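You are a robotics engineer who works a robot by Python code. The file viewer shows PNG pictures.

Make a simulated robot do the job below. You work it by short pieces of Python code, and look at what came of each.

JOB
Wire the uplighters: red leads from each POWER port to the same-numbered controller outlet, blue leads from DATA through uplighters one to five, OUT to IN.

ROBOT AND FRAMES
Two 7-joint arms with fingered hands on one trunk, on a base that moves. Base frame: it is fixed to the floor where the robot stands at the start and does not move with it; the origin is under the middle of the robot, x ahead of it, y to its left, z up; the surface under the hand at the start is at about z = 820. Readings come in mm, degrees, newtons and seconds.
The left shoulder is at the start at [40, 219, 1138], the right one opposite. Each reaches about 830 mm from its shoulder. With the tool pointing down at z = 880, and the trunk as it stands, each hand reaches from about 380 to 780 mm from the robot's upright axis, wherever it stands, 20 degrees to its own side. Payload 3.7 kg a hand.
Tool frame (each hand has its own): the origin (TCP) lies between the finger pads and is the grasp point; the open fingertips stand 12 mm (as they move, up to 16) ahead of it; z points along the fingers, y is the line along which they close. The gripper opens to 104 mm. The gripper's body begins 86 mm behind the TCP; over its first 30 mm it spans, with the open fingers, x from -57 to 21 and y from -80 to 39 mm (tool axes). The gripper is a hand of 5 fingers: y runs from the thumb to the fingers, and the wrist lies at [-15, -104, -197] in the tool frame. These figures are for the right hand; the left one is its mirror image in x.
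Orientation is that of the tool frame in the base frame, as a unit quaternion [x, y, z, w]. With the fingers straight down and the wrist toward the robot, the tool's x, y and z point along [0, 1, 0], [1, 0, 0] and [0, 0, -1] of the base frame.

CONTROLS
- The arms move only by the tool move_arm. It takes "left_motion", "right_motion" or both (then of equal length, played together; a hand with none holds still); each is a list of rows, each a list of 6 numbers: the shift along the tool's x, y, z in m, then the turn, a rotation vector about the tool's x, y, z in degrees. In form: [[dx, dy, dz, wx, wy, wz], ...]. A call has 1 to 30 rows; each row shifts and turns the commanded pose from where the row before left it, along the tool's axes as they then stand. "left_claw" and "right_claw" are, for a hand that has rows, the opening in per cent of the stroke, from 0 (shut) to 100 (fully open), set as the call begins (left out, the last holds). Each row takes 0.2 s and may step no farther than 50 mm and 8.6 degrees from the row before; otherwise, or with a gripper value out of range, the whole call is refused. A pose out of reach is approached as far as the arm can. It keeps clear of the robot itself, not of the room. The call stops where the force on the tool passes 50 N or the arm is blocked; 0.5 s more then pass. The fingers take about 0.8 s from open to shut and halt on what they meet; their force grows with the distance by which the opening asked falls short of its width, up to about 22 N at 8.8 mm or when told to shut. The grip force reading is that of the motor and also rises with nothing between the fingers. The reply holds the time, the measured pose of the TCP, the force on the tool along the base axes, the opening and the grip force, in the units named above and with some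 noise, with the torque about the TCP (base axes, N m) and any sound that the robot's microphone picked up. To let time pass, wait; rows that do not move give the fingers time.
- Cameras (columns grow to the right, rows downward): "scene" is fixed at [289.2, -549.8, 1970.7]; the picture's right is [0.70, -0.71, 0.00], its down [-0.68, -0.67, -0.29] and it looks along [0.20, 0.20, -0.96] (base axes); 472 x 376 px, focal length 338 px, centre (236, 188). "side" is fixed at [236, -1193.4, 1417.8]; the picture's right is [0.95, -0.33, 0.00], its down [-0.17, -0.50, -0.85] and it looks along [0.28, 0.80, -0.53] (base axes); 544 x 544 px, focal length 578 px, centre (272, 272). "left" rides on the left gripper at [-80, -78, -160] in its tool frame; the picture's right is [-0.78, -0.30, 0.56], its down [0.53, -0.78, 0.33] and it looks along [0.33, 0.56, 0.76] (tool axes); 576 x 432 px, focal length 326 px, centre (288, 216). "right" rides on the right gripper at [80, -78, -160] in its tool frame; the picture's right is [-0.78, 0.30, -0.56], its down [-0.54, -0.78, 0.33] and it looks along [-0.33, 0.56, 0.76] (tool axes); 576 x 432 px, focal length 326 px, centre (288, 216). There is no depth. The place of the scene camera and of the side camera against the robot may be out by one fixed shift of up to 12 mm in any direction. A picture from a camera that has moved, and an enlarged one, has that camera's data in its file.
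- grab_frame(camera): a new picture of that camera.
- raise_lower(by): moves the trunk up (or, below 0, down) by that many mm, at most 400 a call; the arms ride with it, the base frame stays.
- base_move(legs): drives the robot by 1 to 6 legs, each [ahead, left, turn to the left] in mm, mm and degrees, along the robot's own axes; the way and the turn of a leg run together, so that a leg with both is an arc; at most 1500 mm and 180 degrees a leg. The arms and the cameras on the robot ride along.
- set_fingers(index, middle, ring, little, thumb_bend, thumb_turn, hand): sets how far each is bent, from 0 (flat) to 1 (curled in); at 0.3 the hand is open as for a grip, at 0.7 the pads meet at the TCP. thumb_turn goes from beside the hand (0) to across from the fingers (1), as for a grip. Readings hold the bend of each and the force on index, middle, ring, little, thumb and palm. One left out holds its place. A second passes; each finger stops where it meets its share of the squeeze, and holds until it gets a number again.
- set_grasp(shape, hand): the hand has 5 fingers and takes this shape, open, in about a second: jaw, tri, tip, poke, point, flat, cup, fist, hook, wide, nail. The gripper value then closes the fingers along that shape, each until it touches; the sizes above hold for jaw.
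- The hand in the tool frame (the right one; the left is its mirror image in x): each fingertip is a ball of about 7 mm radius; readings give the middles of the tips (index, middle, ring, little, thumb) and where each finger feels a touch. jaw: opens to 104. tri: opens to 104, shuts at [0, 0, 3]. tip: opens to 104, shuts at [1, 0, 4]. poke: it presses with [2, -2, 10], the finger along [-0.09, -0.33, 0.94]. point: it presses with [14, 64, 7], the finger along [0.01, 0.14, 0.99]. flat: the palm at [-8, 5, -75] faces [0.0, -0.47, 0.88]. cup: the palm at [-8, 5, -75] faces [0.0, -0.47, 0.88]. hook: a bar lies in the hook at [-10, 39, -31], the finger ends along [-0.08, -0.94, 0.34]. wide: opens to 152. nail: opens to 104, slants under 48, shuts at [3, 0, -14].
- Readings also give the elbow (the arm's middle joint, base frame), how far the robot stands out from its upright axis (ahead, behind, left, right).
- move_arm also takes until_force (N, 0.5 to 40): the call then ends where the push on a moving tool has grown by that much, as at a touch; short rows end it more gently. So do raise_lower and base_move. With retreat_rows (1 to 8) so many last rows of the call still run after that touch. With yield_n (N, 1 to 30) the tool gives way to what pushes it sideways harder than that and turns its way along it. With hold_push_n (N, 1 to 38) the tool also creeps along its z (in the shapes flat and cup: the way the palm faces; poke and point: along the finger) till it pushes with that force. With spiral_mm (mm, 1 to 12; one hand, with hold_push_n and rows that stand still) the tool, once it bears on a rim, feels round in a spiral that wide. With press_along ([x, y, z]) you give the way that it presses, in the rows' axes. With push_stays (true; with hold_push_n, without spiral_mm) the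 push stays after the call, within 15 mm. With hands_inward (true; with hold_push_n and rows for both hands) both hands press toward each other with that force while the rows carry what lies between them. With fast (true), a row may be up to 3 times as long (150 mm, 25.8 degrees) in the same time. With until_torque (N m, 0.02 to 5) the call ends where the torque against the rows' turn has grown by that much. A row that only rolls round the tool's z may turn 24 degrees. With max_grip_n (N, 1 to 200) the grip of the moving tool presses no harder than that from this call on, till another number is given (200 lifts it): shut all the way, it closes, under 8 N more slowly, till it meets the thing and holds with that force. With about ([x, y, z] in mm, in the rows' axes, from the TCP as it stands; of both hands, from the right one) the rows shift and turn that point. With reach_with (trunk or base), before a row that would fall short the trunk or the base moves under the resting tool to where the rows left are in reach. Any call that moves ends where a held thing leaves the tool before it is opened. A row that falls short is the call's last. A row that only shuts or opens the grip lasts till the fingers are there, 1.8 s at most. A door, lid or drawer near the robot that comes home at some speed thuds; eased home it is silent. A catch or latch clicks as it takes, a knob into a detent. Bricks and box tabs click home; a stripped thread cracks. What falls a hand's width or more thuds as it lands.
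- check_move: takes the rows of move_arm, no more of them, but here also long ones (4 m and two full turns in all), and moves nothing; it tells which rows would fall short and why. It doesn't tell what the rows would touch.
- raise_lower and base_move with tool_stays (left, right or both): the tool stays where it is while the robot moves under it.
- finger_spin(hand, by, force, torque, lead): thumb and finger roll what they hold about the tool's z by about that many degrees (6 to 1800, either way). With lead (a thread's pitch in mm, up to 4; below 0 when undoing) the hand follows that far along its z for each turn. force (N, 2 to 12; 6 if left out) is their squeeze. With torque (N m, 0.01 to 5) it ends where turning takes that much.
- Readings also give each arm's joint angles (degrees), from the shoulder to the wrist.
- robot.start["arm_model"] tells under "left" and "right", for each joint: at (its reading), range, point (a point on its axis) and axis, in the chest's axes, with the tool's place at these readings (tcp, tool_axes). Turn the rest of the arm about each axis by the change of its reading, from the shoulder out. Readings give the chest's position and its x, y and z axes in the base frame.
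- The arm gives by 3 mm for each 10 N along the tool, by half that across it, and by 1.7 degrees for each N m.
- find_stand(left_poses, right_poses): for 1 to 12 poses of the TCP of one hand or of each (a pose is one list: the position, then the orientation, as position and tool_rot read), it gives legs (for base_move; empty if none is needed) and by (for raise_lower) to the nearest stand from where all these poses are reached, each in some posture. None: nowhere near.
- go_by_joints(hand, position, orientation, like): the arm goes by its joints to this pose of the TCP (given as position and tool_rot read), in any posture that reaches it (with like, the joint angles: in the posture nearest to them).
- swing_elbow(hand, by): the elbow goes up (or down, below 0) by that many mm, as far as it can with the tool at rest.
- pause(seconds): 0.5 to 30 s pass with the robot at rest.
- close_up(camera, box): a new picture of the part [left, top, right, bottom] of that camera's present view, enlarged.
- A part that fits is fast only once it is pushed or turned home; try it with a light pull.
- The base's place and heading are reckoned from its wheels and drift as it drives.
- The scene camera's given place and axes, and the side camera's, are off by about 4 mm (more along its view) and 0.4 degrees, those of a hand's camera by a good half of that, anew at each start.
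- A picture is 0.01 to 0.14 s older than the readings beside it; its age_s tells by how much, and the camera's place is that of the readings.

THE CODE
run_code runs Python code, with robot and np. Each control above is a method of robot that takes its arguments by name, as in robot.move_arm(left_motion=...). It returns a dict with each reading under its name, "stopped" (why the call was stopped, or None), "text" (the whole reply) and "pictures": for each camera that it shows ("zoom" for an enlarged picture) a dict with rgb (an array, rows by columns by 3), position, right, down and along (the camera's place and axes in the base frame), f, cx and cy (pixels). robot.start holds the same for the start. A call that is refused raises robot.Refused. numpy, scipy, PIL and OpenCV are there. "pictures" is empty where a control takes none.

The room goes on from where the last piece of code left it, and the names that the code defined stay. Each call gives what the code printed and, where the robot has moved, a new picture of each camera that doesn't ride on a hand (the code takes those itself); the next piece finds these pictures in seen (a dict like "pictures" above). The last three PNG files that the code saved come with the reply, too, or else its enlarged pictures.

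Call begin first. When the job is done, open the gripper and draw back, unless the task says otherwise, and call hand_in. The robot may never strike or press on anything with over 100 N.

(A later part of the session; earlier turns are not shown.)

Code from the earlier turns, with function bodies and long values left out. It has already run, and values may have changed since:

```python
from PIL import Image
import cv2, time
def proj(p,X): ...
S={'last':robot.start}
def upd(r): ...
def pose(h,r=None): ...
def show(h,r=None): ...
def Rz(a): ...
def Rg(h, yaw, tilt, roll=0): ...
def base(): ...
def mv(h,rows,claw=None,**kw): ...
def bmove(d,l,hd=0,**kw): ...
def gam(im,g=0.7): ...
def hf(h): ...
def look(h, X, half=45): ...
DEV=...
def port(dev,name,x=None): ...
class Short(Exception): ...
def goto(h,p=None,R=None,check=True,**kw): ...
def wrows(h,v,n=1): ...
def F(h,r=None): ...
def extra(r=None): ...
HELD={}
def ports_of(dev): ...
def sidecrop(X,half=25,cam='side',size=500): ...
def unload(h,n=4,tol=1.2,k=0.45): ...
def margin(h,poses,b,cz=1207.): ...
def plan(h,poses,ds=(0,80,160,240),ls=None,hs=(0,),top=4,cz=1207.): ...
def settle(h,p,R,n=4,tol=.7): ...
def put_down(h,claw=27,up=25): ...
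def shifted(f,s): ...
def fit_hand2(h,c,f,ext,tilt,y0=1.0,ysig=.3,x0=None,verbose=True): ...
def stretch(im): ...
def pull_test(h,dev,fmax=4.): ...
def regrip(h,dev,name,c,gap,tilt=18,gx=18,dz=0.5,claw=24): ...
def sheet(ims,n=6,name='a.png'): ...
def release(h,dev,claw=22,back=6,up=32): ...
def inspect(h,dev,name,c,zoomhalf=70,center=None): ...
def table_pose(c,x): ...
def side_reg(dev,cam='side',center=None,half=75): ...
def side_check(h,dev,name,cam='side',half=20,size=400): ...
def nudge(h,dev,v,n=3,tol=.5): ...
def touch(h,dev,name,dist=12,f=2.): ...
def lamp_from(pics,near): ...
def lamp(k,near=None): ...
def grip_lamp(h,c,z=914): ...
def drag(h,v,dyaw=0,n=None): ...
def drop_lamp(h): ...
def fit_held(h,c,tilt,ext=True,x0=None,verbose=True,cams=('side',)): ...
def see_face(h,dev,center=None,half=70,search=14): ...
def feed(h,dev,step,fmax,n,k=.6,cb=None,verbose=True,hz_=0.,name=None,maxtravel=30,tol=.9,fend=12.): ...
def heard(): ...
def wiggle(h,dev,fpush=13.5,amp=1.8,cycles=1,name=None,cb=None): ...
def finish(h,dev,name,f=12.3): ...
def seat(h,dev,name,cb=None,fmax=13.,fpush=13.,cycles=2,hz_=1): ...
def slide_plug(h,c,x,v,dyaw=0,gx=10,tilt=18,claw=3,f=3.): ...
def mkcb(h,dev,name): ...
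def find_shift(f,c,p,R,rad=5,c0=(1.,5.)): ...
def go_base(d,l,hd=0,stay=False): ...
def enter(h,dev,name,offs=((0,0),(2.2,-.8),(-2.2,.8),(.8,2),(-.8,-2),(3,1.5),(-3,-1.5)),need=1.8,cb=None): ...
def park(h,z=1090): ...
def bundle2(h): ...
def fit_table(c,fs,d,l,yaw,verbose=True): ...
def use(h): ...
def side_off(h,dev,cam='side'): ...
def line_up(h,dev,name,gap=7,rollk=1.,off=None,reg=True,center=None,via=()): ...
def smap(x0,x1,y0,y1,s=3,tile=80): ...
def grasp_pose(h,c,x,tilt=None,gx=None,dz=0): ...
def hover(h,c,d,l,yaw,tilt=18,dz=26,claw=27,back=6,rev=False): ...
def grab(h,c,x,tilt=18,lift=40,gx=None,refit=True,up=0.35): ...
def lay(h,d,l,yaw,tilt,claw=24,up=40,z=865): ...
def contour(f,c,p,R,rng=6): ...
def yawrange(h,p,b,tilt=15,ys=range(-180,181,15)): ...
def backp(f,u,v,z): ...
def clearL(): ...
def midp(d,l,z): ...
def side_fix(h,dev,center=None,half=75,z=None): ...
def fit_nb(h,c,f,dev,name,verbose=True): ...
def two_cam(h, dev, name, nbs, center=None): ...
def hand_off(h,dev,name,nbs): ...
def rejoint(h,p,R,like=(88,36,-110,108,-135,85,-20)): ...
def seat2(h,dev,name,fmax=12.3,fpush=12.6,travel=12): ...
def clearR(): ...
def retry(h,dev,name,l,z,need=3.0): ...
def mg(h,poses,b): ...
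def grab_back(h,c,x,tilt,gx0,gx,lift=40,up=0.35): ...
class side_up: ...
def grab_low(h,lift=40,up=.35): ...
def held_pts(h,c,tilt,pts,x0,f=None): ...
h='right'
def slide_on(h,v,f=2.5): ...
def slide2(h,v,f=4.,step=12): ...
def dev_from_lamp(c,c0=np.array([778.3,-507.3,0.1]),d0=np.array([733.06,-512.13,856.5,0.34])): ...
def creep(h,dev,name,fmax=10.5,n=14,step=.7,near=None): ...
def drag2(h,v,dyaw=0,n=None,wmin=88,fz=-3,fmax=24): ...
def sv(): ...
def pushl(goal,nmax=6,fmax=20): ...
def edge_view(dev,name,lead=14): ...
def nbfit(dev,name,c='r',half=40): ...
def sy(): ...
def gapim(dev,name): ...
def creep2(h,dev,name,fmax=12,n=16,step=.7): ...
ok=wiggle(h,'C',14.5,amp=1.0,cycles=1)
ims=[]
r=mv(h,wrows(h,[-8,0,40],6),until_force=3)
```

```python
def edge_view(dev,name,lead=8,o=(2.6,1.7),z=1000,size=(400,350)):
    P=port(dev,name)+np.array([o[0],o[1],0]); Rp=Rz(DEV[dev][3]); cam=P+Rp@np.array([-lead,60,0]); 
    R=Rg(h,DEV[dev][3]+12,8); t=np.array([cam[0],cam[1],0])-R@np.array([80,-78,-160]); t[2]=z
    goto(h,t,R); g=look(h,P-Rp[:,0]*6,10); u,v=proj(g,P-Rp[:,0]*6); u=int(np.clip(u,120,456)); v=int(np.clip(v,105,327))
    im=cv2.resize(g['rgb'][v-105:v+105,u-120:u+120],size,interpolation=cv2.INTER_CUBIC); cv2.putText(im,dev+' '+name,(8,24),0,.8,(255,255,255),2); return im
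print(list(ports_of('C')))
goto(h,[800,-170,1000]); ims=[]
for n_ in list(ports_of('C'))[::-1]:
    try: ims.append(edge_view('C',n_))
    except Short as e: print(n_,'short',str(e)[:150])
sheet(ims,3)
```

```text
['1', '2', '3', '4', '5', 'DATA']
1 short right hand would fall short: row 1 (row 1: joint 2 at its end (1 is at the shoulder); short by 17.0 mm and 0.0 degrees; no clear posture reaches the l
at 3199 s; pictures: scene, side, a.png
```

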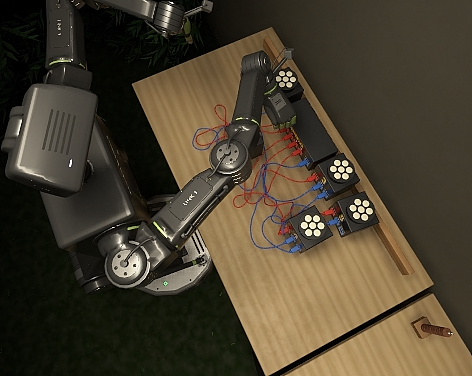

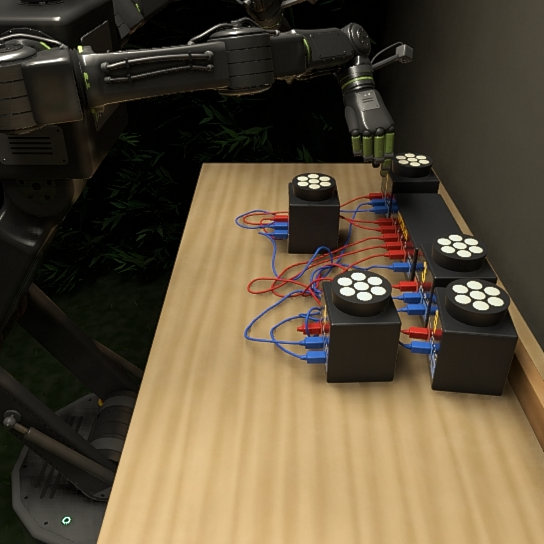

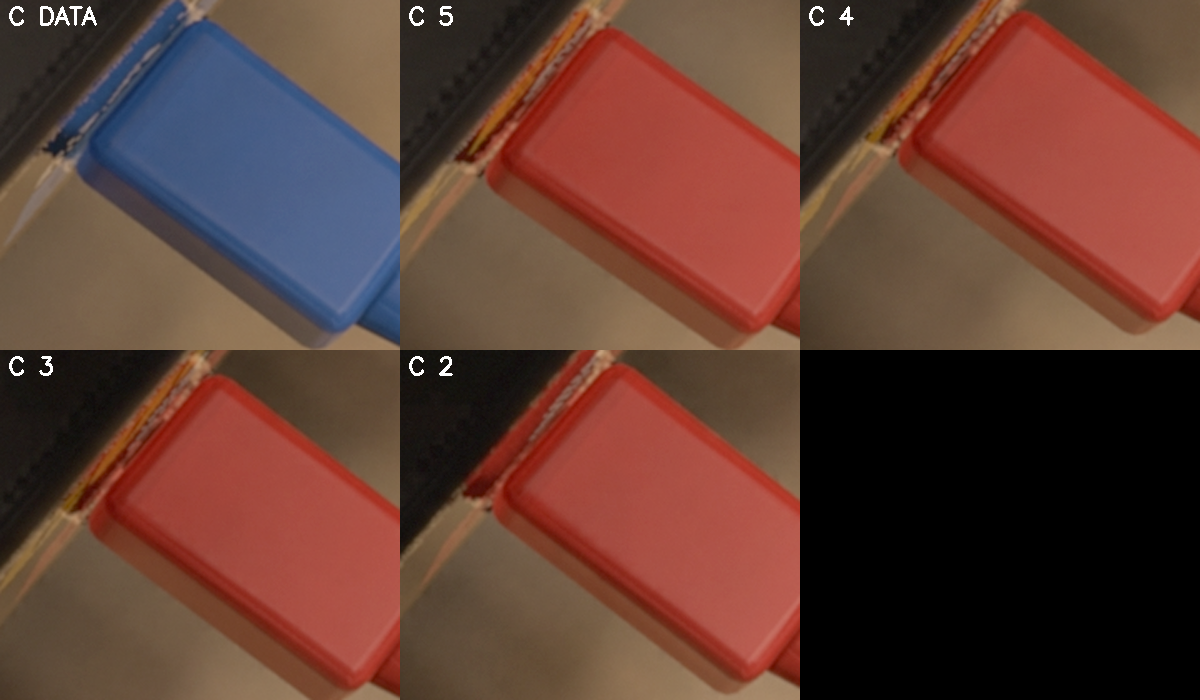

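```python
goto(h,[760,-120,1020]); goto(h,[680,-330,1040],Rg(h,15,8)); clearR()
def edge_viewL(dev,name,lead=8,o=(2.6,1.7),z=1000,size=(400,350)):
    hh='left'; P=port(dev,name)+np.array([o[0],o[1],0]); Rp=Rz(DEV[dev][3]); cam=P+Rp@np.array([-lead,-60,0]); 
    R=Rg(hh,DEV[dev][3]-12,8); t=np.array([cam[0],cam[1],0])-R@np.array([-80,-78,-160]); t[2]=z
    goto(hh,t,R); g=look(hh,P-Rp[:,0]*6,10); u,v=proj(g,P-Rp[:,0]*6); u=int(np.clip(u,120,456)); v=int(np.clip(v,105,327))
    im=cv2.resize(g['rgb'][v-105:v+105,u-120:u+120],size,interpolation=cv2.INTER_CUBIC); cv2.putText(im,dev+' '+name,(8,24),0,.8,(255,255,255),2); return im
print(pose('left')[0]); goto('left',[740,260,1040],Rg('left',-12,8)); ims=[]
for d_,n_ in [('1','P'),('1','IN'),('1','OUT'),('C','1')]:
    try: ims.append(edge_viewL(d_,n_))
    except Short as e: print(n_,'short',str(e)[:150])
sheet(ims,2)
goto('left',[740,220,1040]); clearL()
```

```text
goto short right [-1.8  0.7  4. ] 0.2 []
right q [ 131.9  101.  -117.2  126.  -125.5   97.7  -92.9] elbow [ 253.  -606.8 1174.2] chest [ 235.8  -72.2 1212.2]
[ 658.3  325.8 1079.4]
goto short left [ 1.7 -2.2  1.7] 0.3 []
goto short left [ 3.2  1.7 -2.1] 0.2 []
goto short left [-1.2  2.8  0.3] 0.4 []
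at 3216 s; pictures: scene, side, a.png
```

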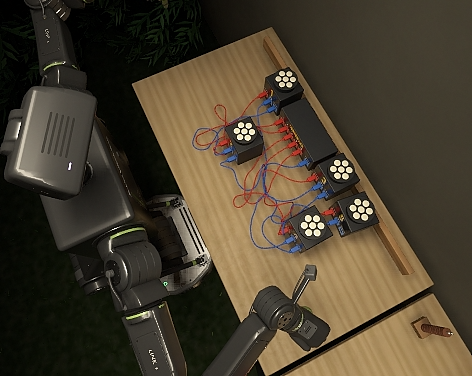

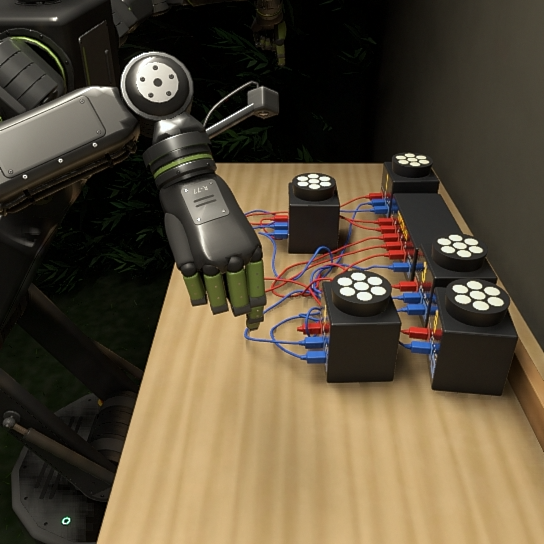

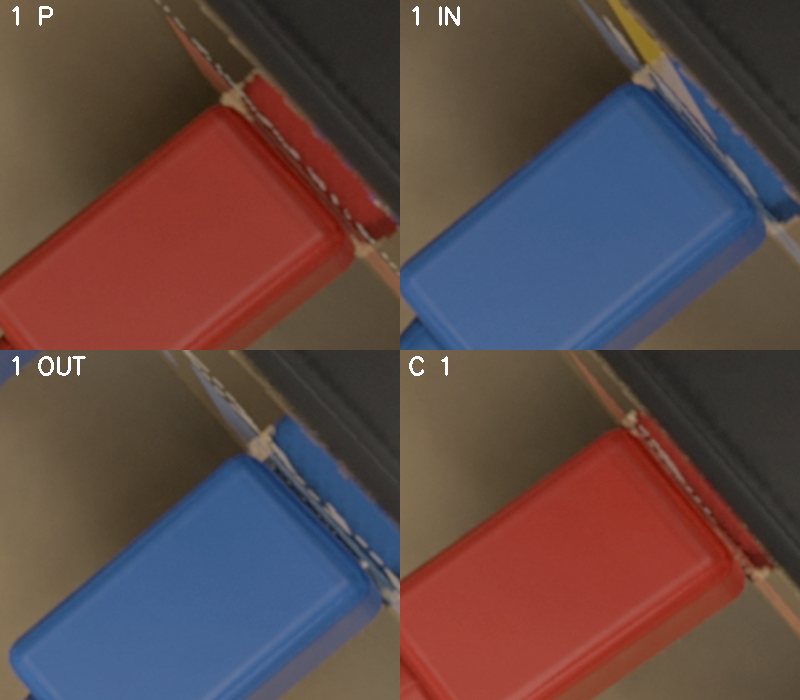

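```python
goto(h,[690,-420,1040],Rg(h,12,8)); ims=[]
for d_,n_,o in [('4','OUT',(0,3)),('4','IN',(0,3)),('4','P',(0,3)),('5','IN',(2.6,1.7)),('5','P',(2.6,1.7)),('3','OUT',(2.6,1.7)),('3','IN',(2.6,1.7)),('3','P',(2.6,1.7))]:
    try: ims.append(edge_view(d_,n_,o=o,size=(360,315)))
    except Short as e: print(n_,'short',str(e)[:150])
sheet(ims,4)
```

```text
goto short right [ 1.2 -0.3  3.2] 0.5 []
at 3227 s; pictures: scene, side, a.png
```

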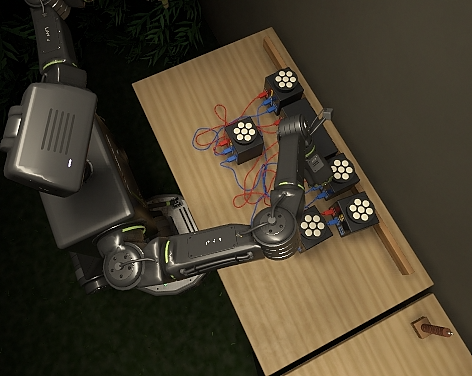

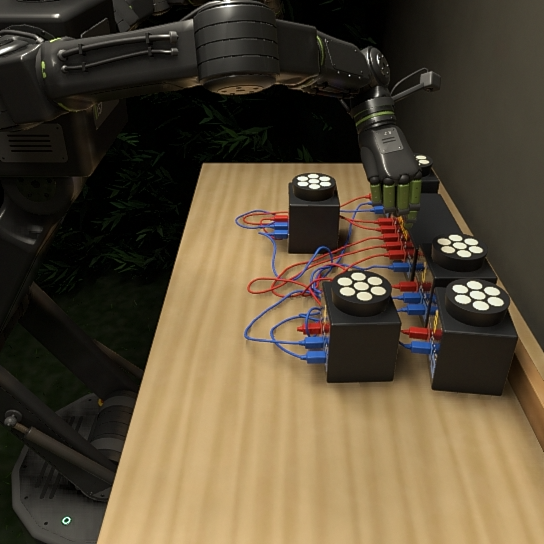

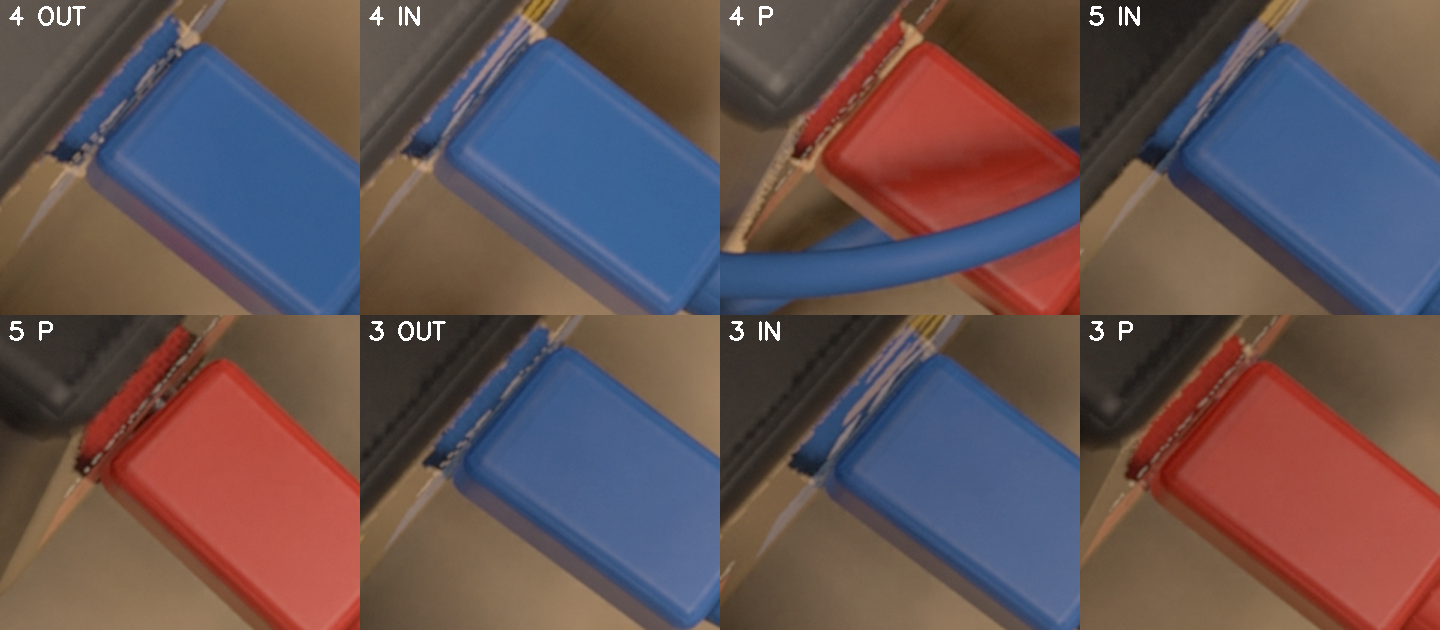

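```python
goto(h,[760,-280,1020]); goto(h,[700,-380,1040],Rg(h,15,8))
for b in [base(),(230,-130,0),(228,-180,0)]:
    print(b,mg(h,[([746,-357,1000],92,0),([746,-357,914],92,0),([700,-357,914],92,0),([843,-342,858],-8,12),([843,-342,990],-8,12)],b))
bmove(230,-140); c4=lamp('4',(742,-362)); print(c4)
goto(h,[680,-440,1040],Rg(h,55,4)); upd(robot.set_grasp(shape='wide',hand=h)); 
goto(h,[700,-400,1040],Rg(h,80,0),claw=88)
f=hf(h); cc=lamp_from([look(h,[745,-365,960],70)],np.array([745,-365.])); print(cc, S['last']['right_gripper_width'],S['last']['right_fingertips']); sheet([f['rgb']],1)
```

```text
goto short right [-2.8  1.6 -1.8] 0.1 []
[234.8 -72.1  -0.1] [32, 33, 25, 26, 19]
(230, -130, 0) [31, 29, 24, 24, 18]
(228, -180, 0) [31, 28, 24, 23, 17]
base [ 231.4 -138.3   -0.1] None
None
goto short right [-0.5  3.3  1.7] 0.5 []
[ 745.3 -365.6    2.4] 132.1 [[6.7, 69.5, -5.3], [-10.7, 71.1, -5.0], [-27.5, 75.4, -8.4], [-42.8, 70.0, -29.1], [-0.4, -69.2, -4.2]]
at 3236 s; pictures: scene, side, a.png
```

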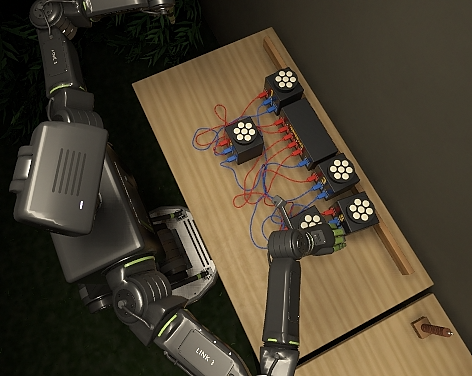

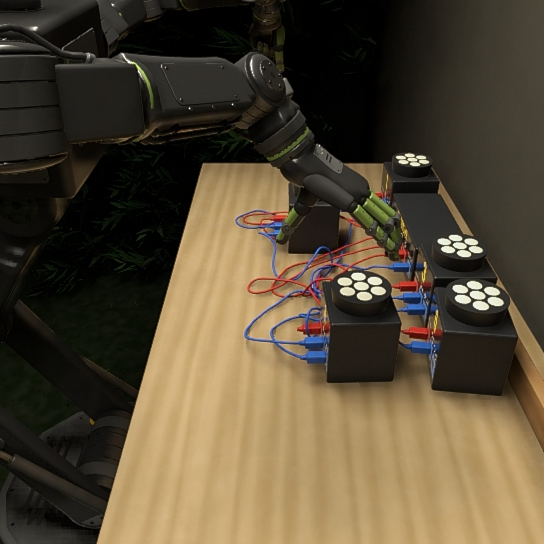

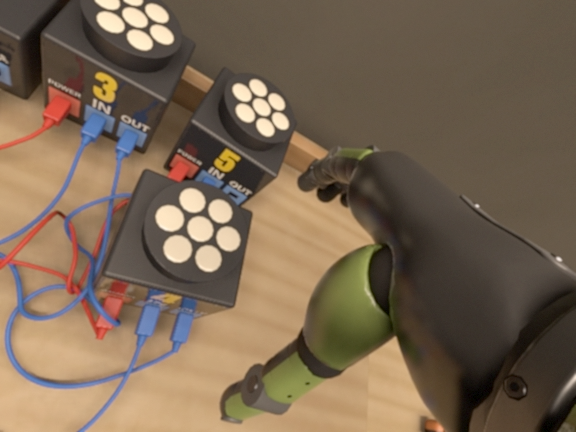

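```python
Rh=Rg(h,cc[2]+90,0); X=np.r_[cc[:2],0]+Rz(cc[2]+90)@[8,0,0]
goto(h,[X[0],X[1],1000],Rh,claw=97); r=goto(h,[X[0],X[1],914],Rh,step=5,until_force=4); print(r['stopped'],pose(h)[0],F(h))
if r['stopped']: mv(h,wrows(h,[0,0,3]))
a=sv()
if pose(h)[0][2]<925:
    r=mv(h,[[0]*6]*10,claw=0)
    for i in range(4):
        f=F(h)-[0,0,-4]
        if np.linalg.norm(f)<2: break
        r=mv(h,wrows(h,np.clip(f*.5,-5,5),1)+[[0]*6]*2)
    show(h); S['g0']=pose(h)[0]
    ok=drag2(h,[-30,0],n=3,fz=-2)
sheet([a,sv()],2)
```

```text
goto short right [ 2.2 -2.7 -0.9] 0.2 []
None [ 744.  -356.9  914.7] [-0.3  0.2  0.1]
right t 3246.5 p [ 743.6 -356.   916.7] F [-1.3  0.4 -4.7] w 100.9 g 22.0 ff [10.6, 7.6, 4.5, 0.0, 23.0, 0.0] stop None
[ 739.6 -356.4  917.2] [ 9.2  0.7 -6.2] 100.7 [12.5, 10.3, 5.7, 0.1, 19.5, 0.1] 
[ 731.2 -358.2  917.9] [11.6 -0.  -4. ] 100.9 [12.2, 11.2, 6.2, 0.1, 17.4, 0.0] 
[ 719.1 -359.7  918.4] [12.8 -2.2 -1.8] 100.9 [11.4, 11.5, 6.5, 0.1, 16.1, 0.0]
at 3251 s; pictures: scene, side, a.png
```

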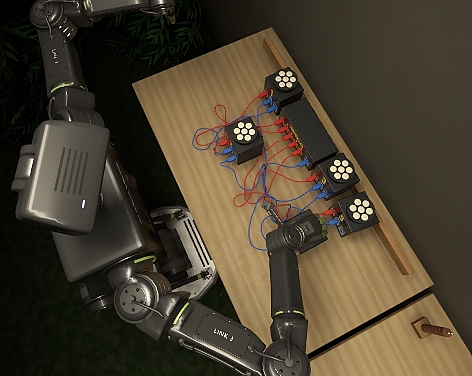

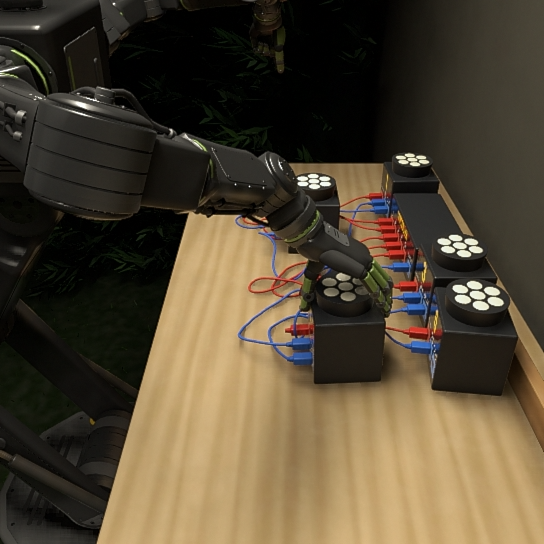

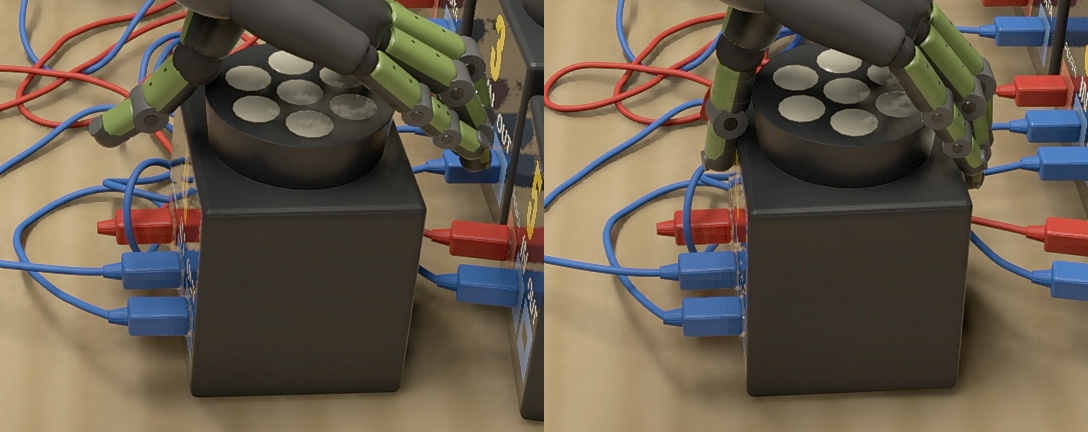

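```python
a=stretch(sidecrop(port('5','P')-[12,0,0],24,'side',432)['rgb']); b=look(h,[800,-330,845],60)['rgb']; c=cv2.resize(look('scene',[810,-330,845],60)['rgb'],(544,432))
Image.fromarray(np.hstack([a,gam(b),gam(c)])).save('a.png')
```

```text
at 3251 s; pictures: a.png
```

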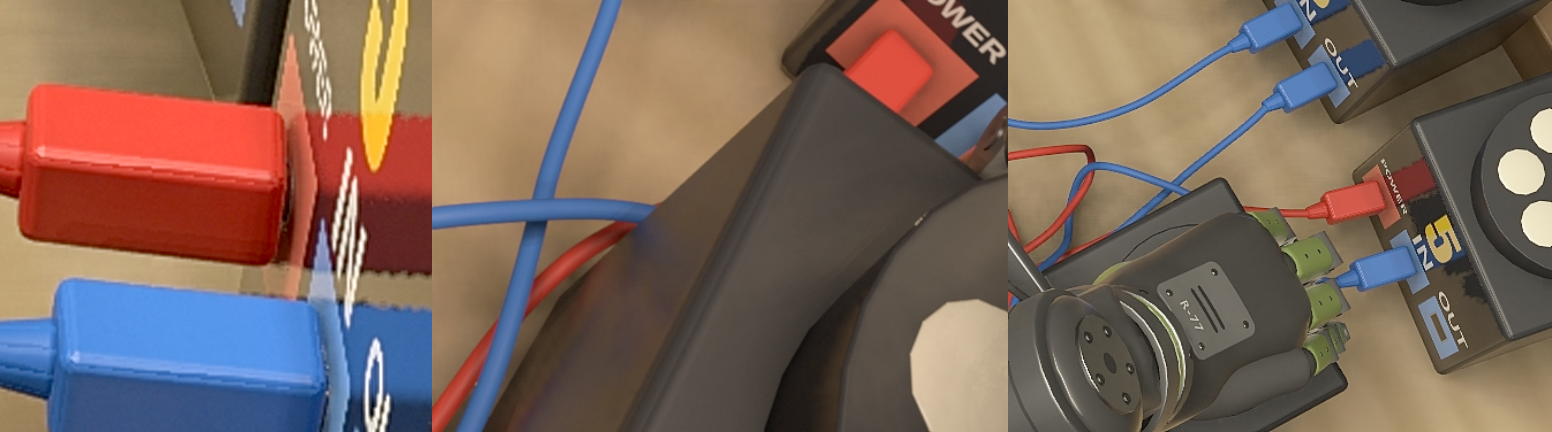

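```python
ok=drag2(h,[-23,0],n=2,fz=-2); drop_lamp(h); p=pose(h)[0]; goto(h,[p[0],p[1]-20,1030]); upd(robot.set_grasp(shape='tip',hand=h))
goto(h,[740,-360,1030],Rg(h,40,6),claw=24); goto(h,[805,-340,1000],Rg(h,-5,10))
cc=lamp_from([look(h,[702,-368,960],70)],np.array([702,-368.])); print(cc)
S['nb0']=[-2,1.5,-3]; xx,im=nbfit('5','P'); print(xx,port('5','P')); sheet([im,hf(h)['rgb']],2)
```

```text
[ 708.9 -358.4  919.8] [12.4 -2.  -1.9] 100.8 [11.3, 11.7, 6.2, 0.1, 15.3, 0.0] 
[ 698.2 -358.4  920.9] [13.4 -2.7 -0.1] 100.5 [11.6, 12.1, 5.8, 0.0, 14.6, 0.0] 
goto short right [ 0.4 -3.4 -0.1] 0.3 []
None
[-3.2 -1.3 -6.2] [ 858.4 -347.5  856.5]
at 3271 s; pictures: scene, side, a.png
```

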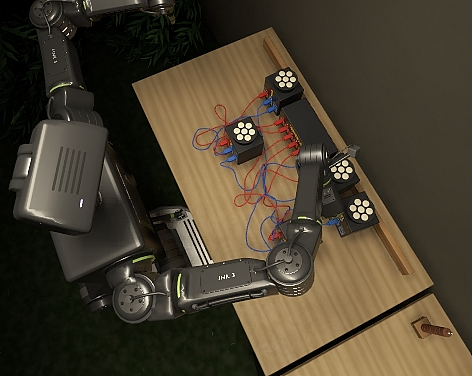

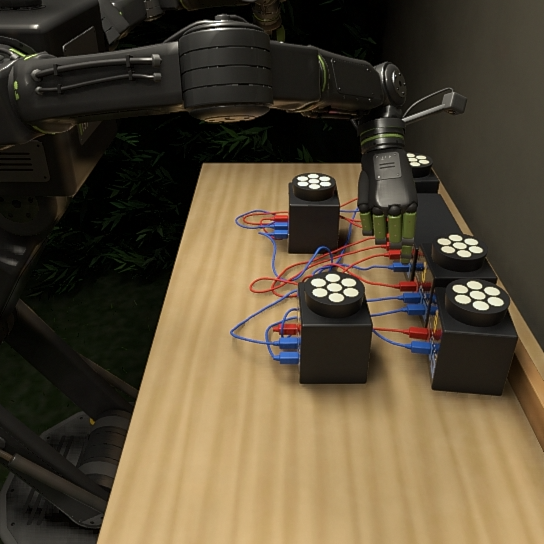

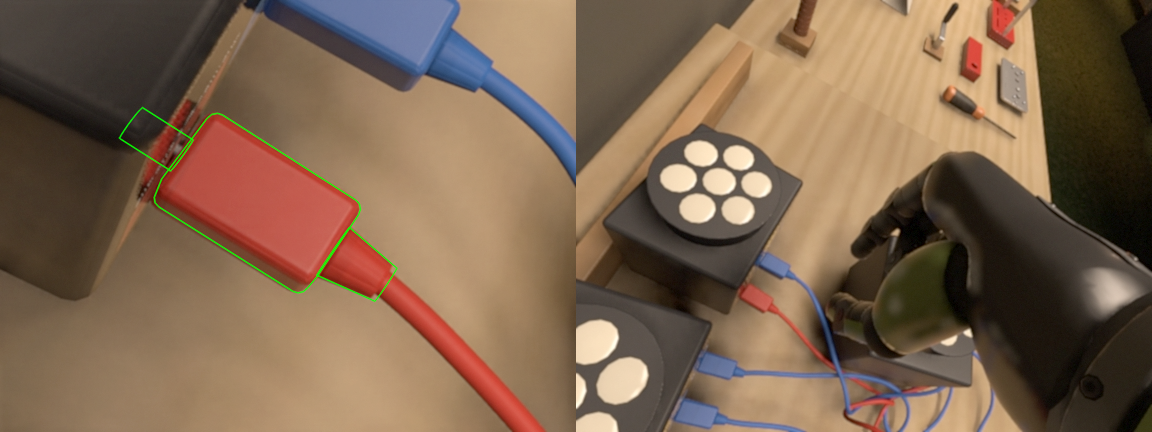

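```python
R=Rg(h,-9,14); off=R@[0,0,3.6]
goto(h,[822,-343,915],R,step=8,claw=19,until_force=3); S['nb0']=list(xx); xx,im=nbfit('5','P'); print(xx)
Rp=Rz(DEV['5'][3]); front=port('5','P')+Rp@[-xx[0],xx[1],0]; ax=Rz(DEV['5'][3]+xx[2]+1)
tg=front+ax@[-19,-1.7,1.8]-off; print(tg+off)
r=goto(h,tg+[0,0,17],R,step=5,until_force=2.5); print(r['stopped'],settle(h,tg+[0,0,17],R,n=3,tol=.6),F(h),S['last']['right_fingertips'])
sheet([im,look(h,pose(h)[0]-[0,0,10],45)['rgb'],look('side',tg,40)['rgb'][56:488]][:2],2); Image.fromarray(gam(look('side',tg,45)['rgb'])).save('b.png')
```

```text
[-1.9 -0.2 -6. ]
[ 841.3 -345.7  858.3]
None [0.5 0.5 1.3] [-1.1  0.6 -0.3] [[-0.4, 16.7, 3.6], [-9.1, -3.7, -46.5], [-24.6, -7.8, -55.0], [-36.8, -8.4, -61.8], [0.2, -17.2, 2.5]]
at 3279 s; pictures: scene, side, a.png, b.png
```

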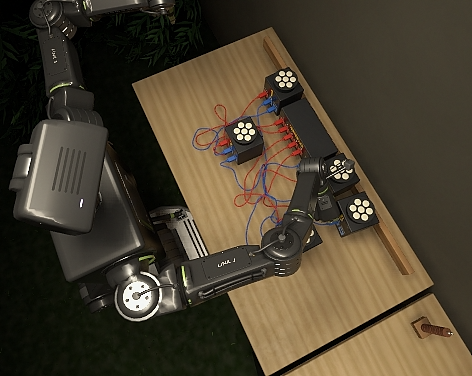

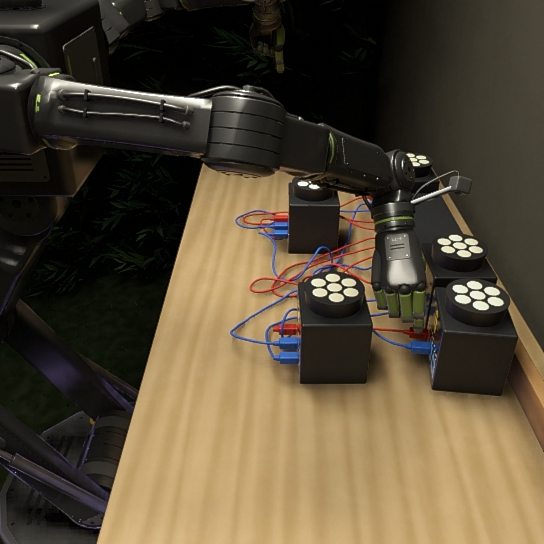

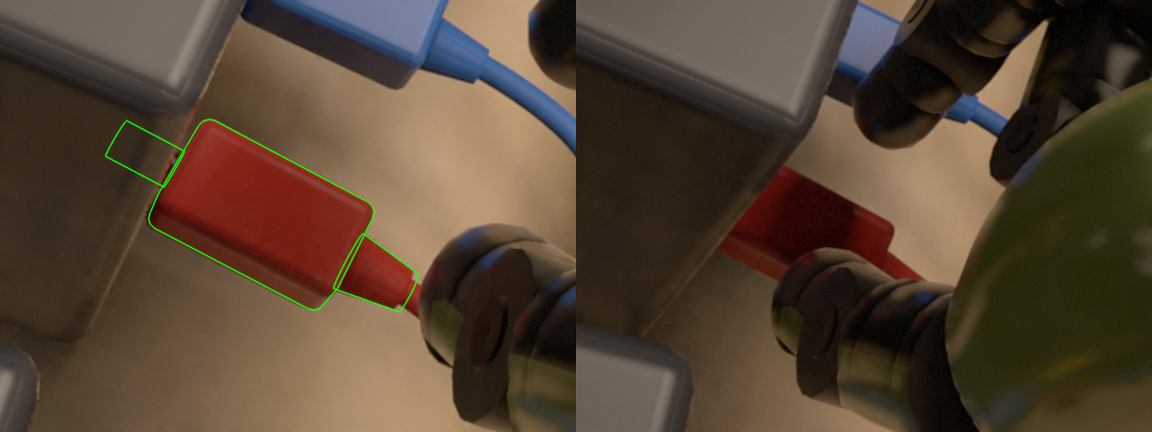

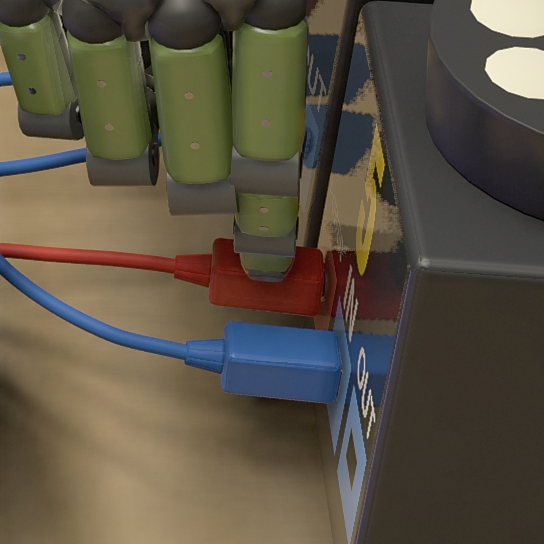

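```python
tg2=tg+ax@[-1.5,0,0]
for i in range(12):
    p=pose(h)[0]; e=tg2-p
    if e[2]>-0.6: break
    r=mv(h,wrows(h,[np.clip(e[0]*.5,-.8,.8),np.clip(e[1]*.5,-.8,.8),max(e[2],-2.5)],1)+[[0]*6]*2); f=F(h); print(pose(h)[0]+off,f,r['right_finger forces'])
    if np.linalg.norm(f)>1.6: break
sheet([look(h,pose(h)[0],45)['rgb'],look('side',tg,40)['rgb'][56:488]],2)
```

```text
[ 841.6 -345.7  872.4] [-0.2  0.5  0.2] [0.1, 0.1, 0.1, 0.0, 0.1, 0.1]
[ 839.6 -346.6  871.1] [ 0.4 -0.3 -0.1] [0.0, 0.0, 0.0, 0.0, 0.0, 0.1]
[ 839.9 -345.6  867.5] [ 0.2 -0.2 -0.4] [0.0, 0.0, 0.0, 0.0, 0.1, 0.0]
[ 841.  -346.3  865.2] [ 0.2 -0.  -0.3] [0.0, 0.1, 0.0, 0.0, 0.0, 0.1]
[ 840.  -344.1  863.2] [0.5 0.2 0.1] [0.0, 0.0, 0.0, 0.0, 0.0, 0.1]
[ 839.8 -346.2  860.8] [ 0.1 -0.1 -0.2] [0.0, 0.0, 0.1, 0.1, 0.1, 0.1]
[ 839.2 -345.   858.6] [ 0.2 -0.1  0.3] [0.1, 0.1, 0.0, 0.0, 0.0, 0.0]
at 3285 s; pictures: scene, side, a.png
```

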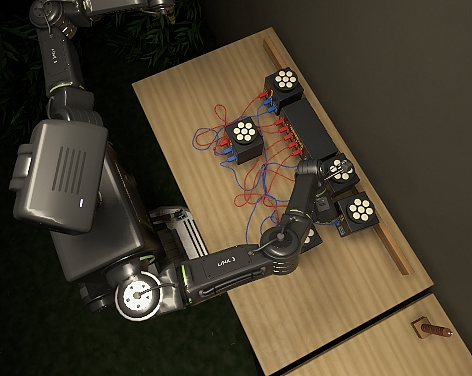

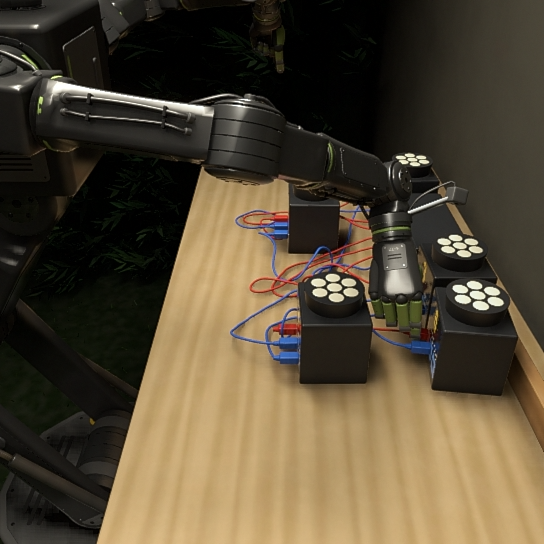

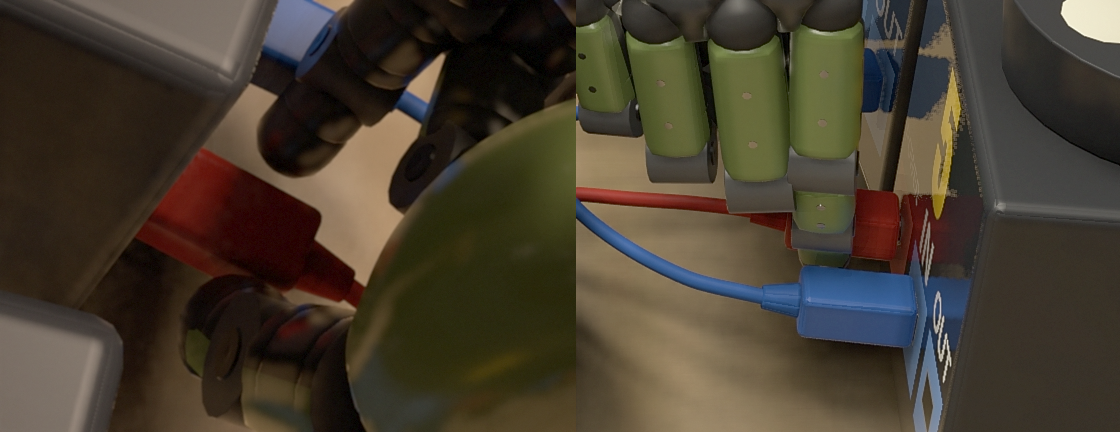

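```python
r=mv(h,[[0]*6]*10,claw=0); show(h); print(extra())
def creep3(h,dev,name,fmax=10,n=14,step=.7,bias=0.):
    Rp=Rz(DEV[dev][3]); S['snap']=False; p0=pose(h)[0]; ims=[gapim(dev,name)]; c0=lamp(dev); top=0
    for i in range(n):
        f=Rp.T@F(h); e=f[1:]-[bias,0]; lat=np.clip(e*.45,-.8,.8)*(np.abs(e)>.5); s=np.clip((fmax+f[0])*.4,-.3,step)
        r=mv(h,wrows(h,Rp@np.r_[s,lat],1)+[[0]*6]*3); f=Rp.T@F(h); ex=extra(); ims.append(gapim(dev,name)); c=lamp(dev)
        mvd=np.linalg.norm((c-c0)[:2]) if (c is not None and c0 is not None) else -1
        print(i,Rp.T@(pose(h)[0]-p0),f,'light %.1f'%mvd,ex or '')
        top+=-f[0]>fmax-.8
        if top>=2 or mvd>1: break
    return ims
ims=creep3(h,'5','P',fmax=9.8,bias=0.5); sheet(ims,5)
```

```text
right t 3287.3 p [ 838.3 -344.9  862. ] F [-0.3  0.1  0.1] w 10.5 g 22.1 ff [20.4, 0.1, 0.0, 0.0, 20.3, 0.1] stop None
[]
0 [ 0.2 -0.4 -0.1] [-1.3  0.4 -0.2] light 0.0 
1 [ 1.  -0.7 -0.4] [-2.   1.5  0. ] light 0.0 
2 [ 1.4 -0.9 -0.3] [-4.1  0.7  0. ] light 0.0 
3 [ 1.3 -0.7 -0.7] [-5.2  0.3  1. ] light 0.0 
4 [ 1.9 -0.5  0.5] [-6.8 -0.2  0.9] light 0.0 
5 [ 2.1 -0.6  0.6] [-7.4 -0.1  0.7] light 0.0 
6 [ 2.5 -0.7  1. ] [-8.8  0.6  0.9] light 0.0 
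7 [1.2 0.5 1.1] [-9.3  0.4  0.2] light 0.0 
8 [1.1 0.5 1.1] [-9.2  0.6  0.3] light 0.0
at 3296 s; pictures: scene, side, a.png
```

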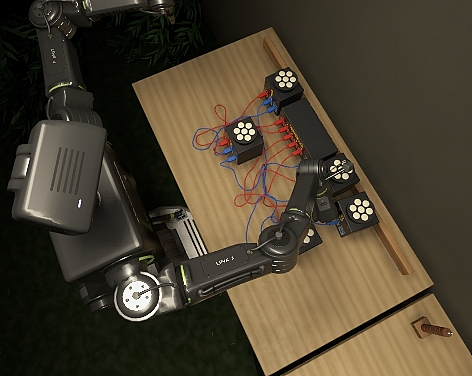

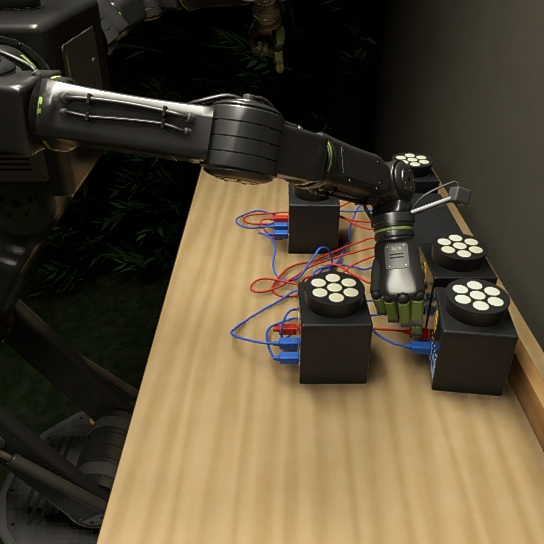

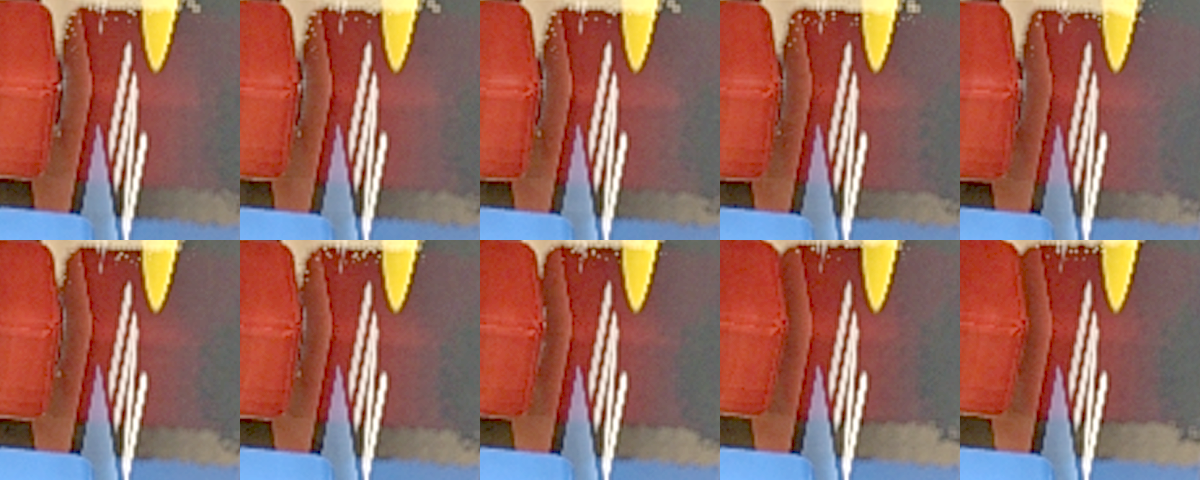

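```python
ims=creep3(h,'5','P',fmax=11.0,n=5,step=.5,bias=1.2); Rp=Rz(DEV['5'][3])
for i in range(14):
    f=Rp.T@F(h)
    if -f[0]<2.2: break
    e=f[1:]; mv(h,wrows(h,Rp@np.r_[max(-1.2,(f[0]+1.2)*.3),np.clip(e*.4,-.7,.7)*(np.abs(e)>.6)])+[[0]*6]*2)
print(F(h)); ims.append(gapim('5','P')); mv(h,[[0]*6]*5,claw=18); print(F(h),S['last']['right_finger forces']); ims.append(gapim('5','P'))
r=mv(h,wrows(h,Rp@[-3,0,24],8),until_force=2.5); print(r['stopped']); r=mv(h,wrows(h,Rp@[-8,0,40],4),until_force=3); goto(h,[815,-343,1000])
ims.append(gapim('5','P')); sheet(ims,5,'b.png')
sheet([edge_view('5','P',o=(2.2,0)),edge_view('5','IN',o=(2.2,0))],2)
```

```text
0 [ 0.4 -0.3 -0.2] [-10.9   0.5   0.5] light 0.0 
1 [ 0.4 -0.3 -0.3] [-11.2   0.6   0.6] light 0.0 
[-1.3  0.5 -0.3]
[ 0.1  0.  -0.1] [0.1, 0.0, 0.0, 0.0, 0.0, 0.0]
None
at 3310 s; pictures: scene, side, b.png, a.png
```

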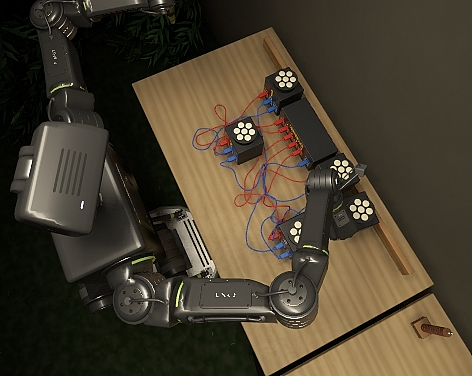

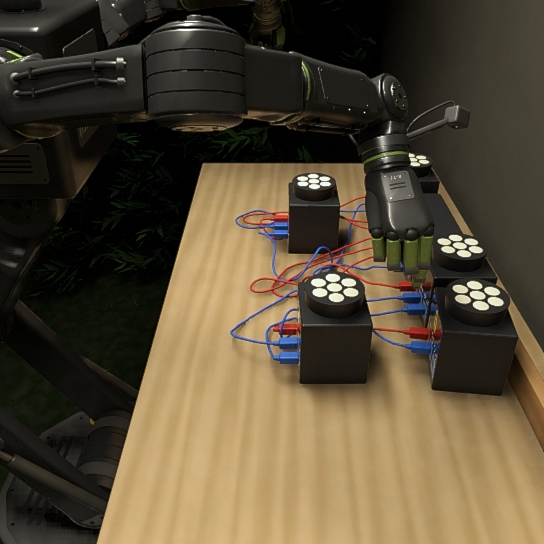

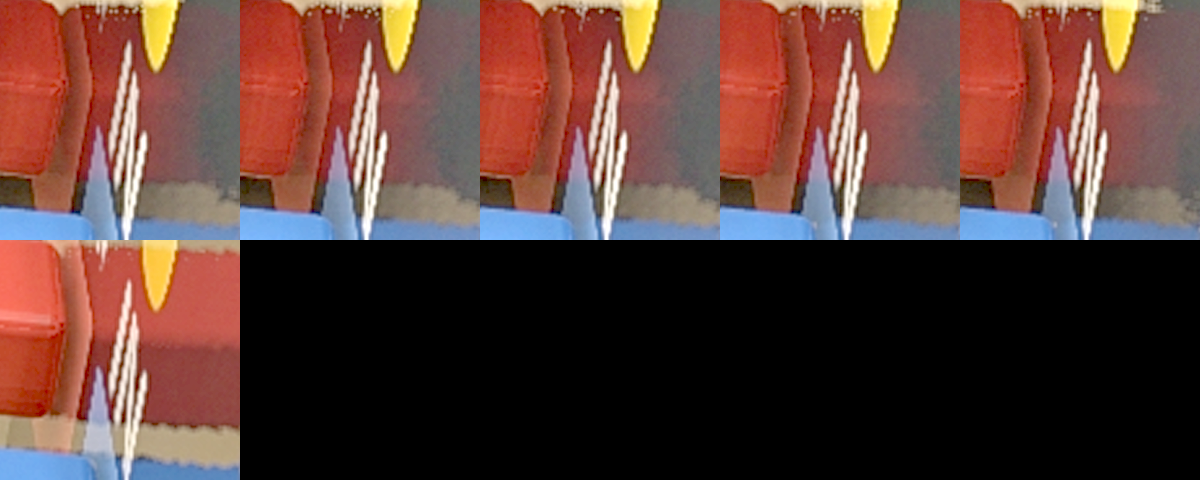

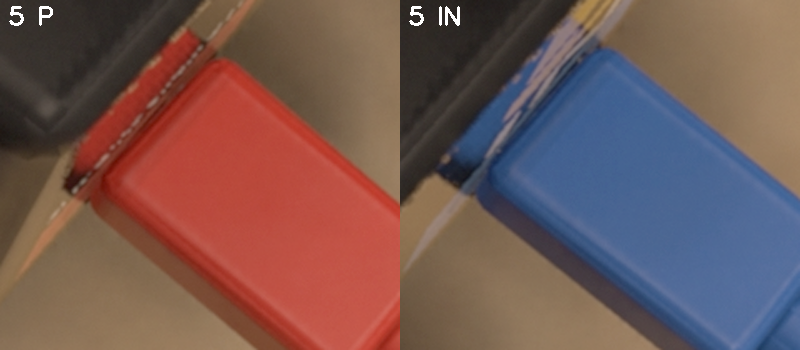

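```python
goto(h,[740,-400,1040],Rg(h,40,6)); goto(h,[680,-440,1040],Rg(h,55,4)); upd(robot.set_grasp(shape='wide',hand=h)); goto(h,[660,-400,1040],Rg(h,80,0),claw=97)
cc=lamp_from([look(h,[702,-368,960],70)],np.array([702,-368.])); print(cc,'scene',lamp('4',(700,-365)))
Rh=Rg(h,cc[2]+90,0); X=np.r_[cc[:2],0]+Rz(cc[2]+90)@[8,0,0]
goto(h,[X[0],X[1],1000],Rh,claw=97); r=goto(h,[X[0],X[1],914],Rh,step=5,until_force=4); print(r['stopped'],pose(h)[0],F(h))
if r['stopped']: mv(h,wrows(h,[0,0,3]))
ims=[gapim('5','P')]
if pose(h)[0][2]<925:
    r=mv(h,[[0]*6]*10,claw=0)
    for i in range(4):
        f=F(h)-[0,0,-4]
        if np.linalg.norm(f)<2: break
        r=mv(h,wrows(h,np.clip(f*.5,-5,5),1)+[[0]*6]*2)
    show(h); S['g0']=pose(h)[0]
    for k in range(3):
        ok=drag2(h,[9,0],n=1,fz=-3); ims.append(gapim('5','P'))
        if not ok: break
sheet(ims,4,'b.png'); sheet([sv()],1)
```

```text
[ 706.9 -367.9    0.7] scene None
goto short right [-2.2  1.7 -1.5] 0.2 []
None [ 708.4 -360.7  914.4] [-0.4 -0.6 -0.4]
right t 3326.3 p [ 714.1 -360.6  917.4] F [-0.8 -0.2 -3.8] w 101.5 g 21.7 ff [10.9, 6.0, 3.8, 0.0, 22.4, 0.0] stop None
[ 717.3 -360.3  918.2] [-11.6  -1.5   3.6] 101.4 [9.6, 5.4, 3.2, 0.0, 32.8, 0.1] 
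[ 724.5 -360.6  922.3] [-14.3  -3.    8.9] 101.3 [7.9, 3.8, 2.6, 0.1, 31.4, 0.0] 
[ 733.  -358.9  927. ] [-19.5  -4.   15.2] 100.2 [8.6, 2.8, 0.2, 0.0, 34.4, 0.1]
at 3330 s; pictures: scene, side, b.png, a.png
```

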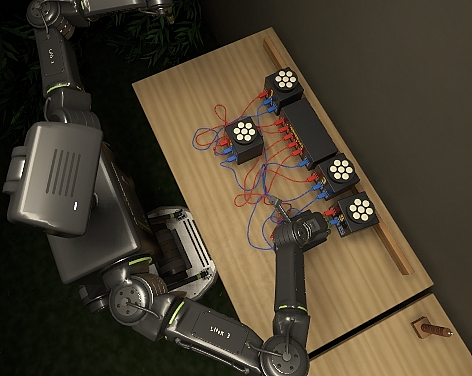

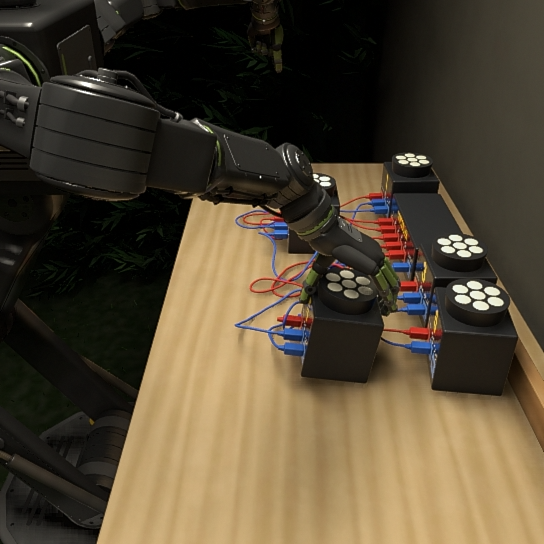

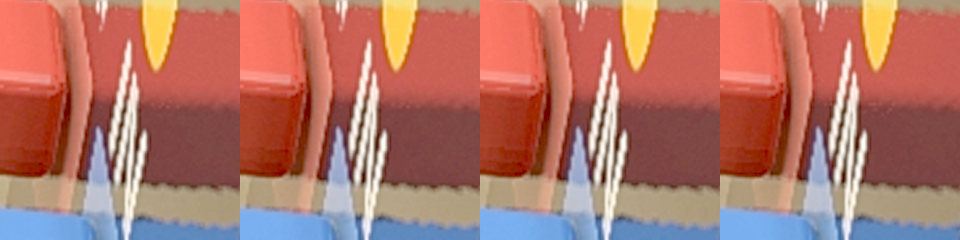

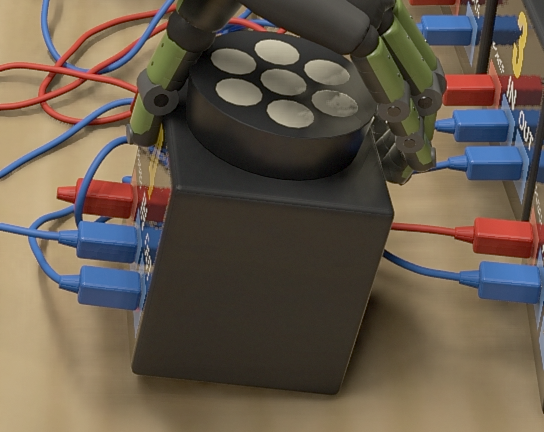

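```python
for i in range(12):
    f=F(h); p=pose(h)[0]; print(p,f)
    if f[0]>-2.5: break
    dz=np.clip((f[2]+1)*.15-1.2,-1.6,0.3) if p[2]>918 else 0
    mv(h,wrows(h,[-3,0,dz],2)+[[0]*6]*2); 
    if extra(): print(extra())
a=sv(); sheet([a,hf(h)['rgb'][:,:544]],2)
```

```text
[ 733.  -358.9  927. ] [-19.5  -4.   15.2]
[ 730.4 -358.8  927. ] [-17.3  -4.   13.6]
[ 727.3 -359.7  926. ] [-15.3  -3.4  12. ]
[ 726.8 -359.6  924.6] [-13.   -2.1  10. ]
[ 724.5 -360.   926.6] [-10.6  -1.9   8.2]
[ 722.9 -360.   923.9] [-8.  -1.1  5.9]
[ 720.7 -359.9  923.8] [-7.2 -2.   5. ]
[ 719.3 -360.2  923.8] [-5.8 -2.2  4.4]
[ 718.2 -359.4  923.6] [-4.3 -0.5  4.7]
[ 715.4 -359.4  922.8] [-1.8 -1.   2.9]
at 3339 s; pictures: scene, side, a.png
```

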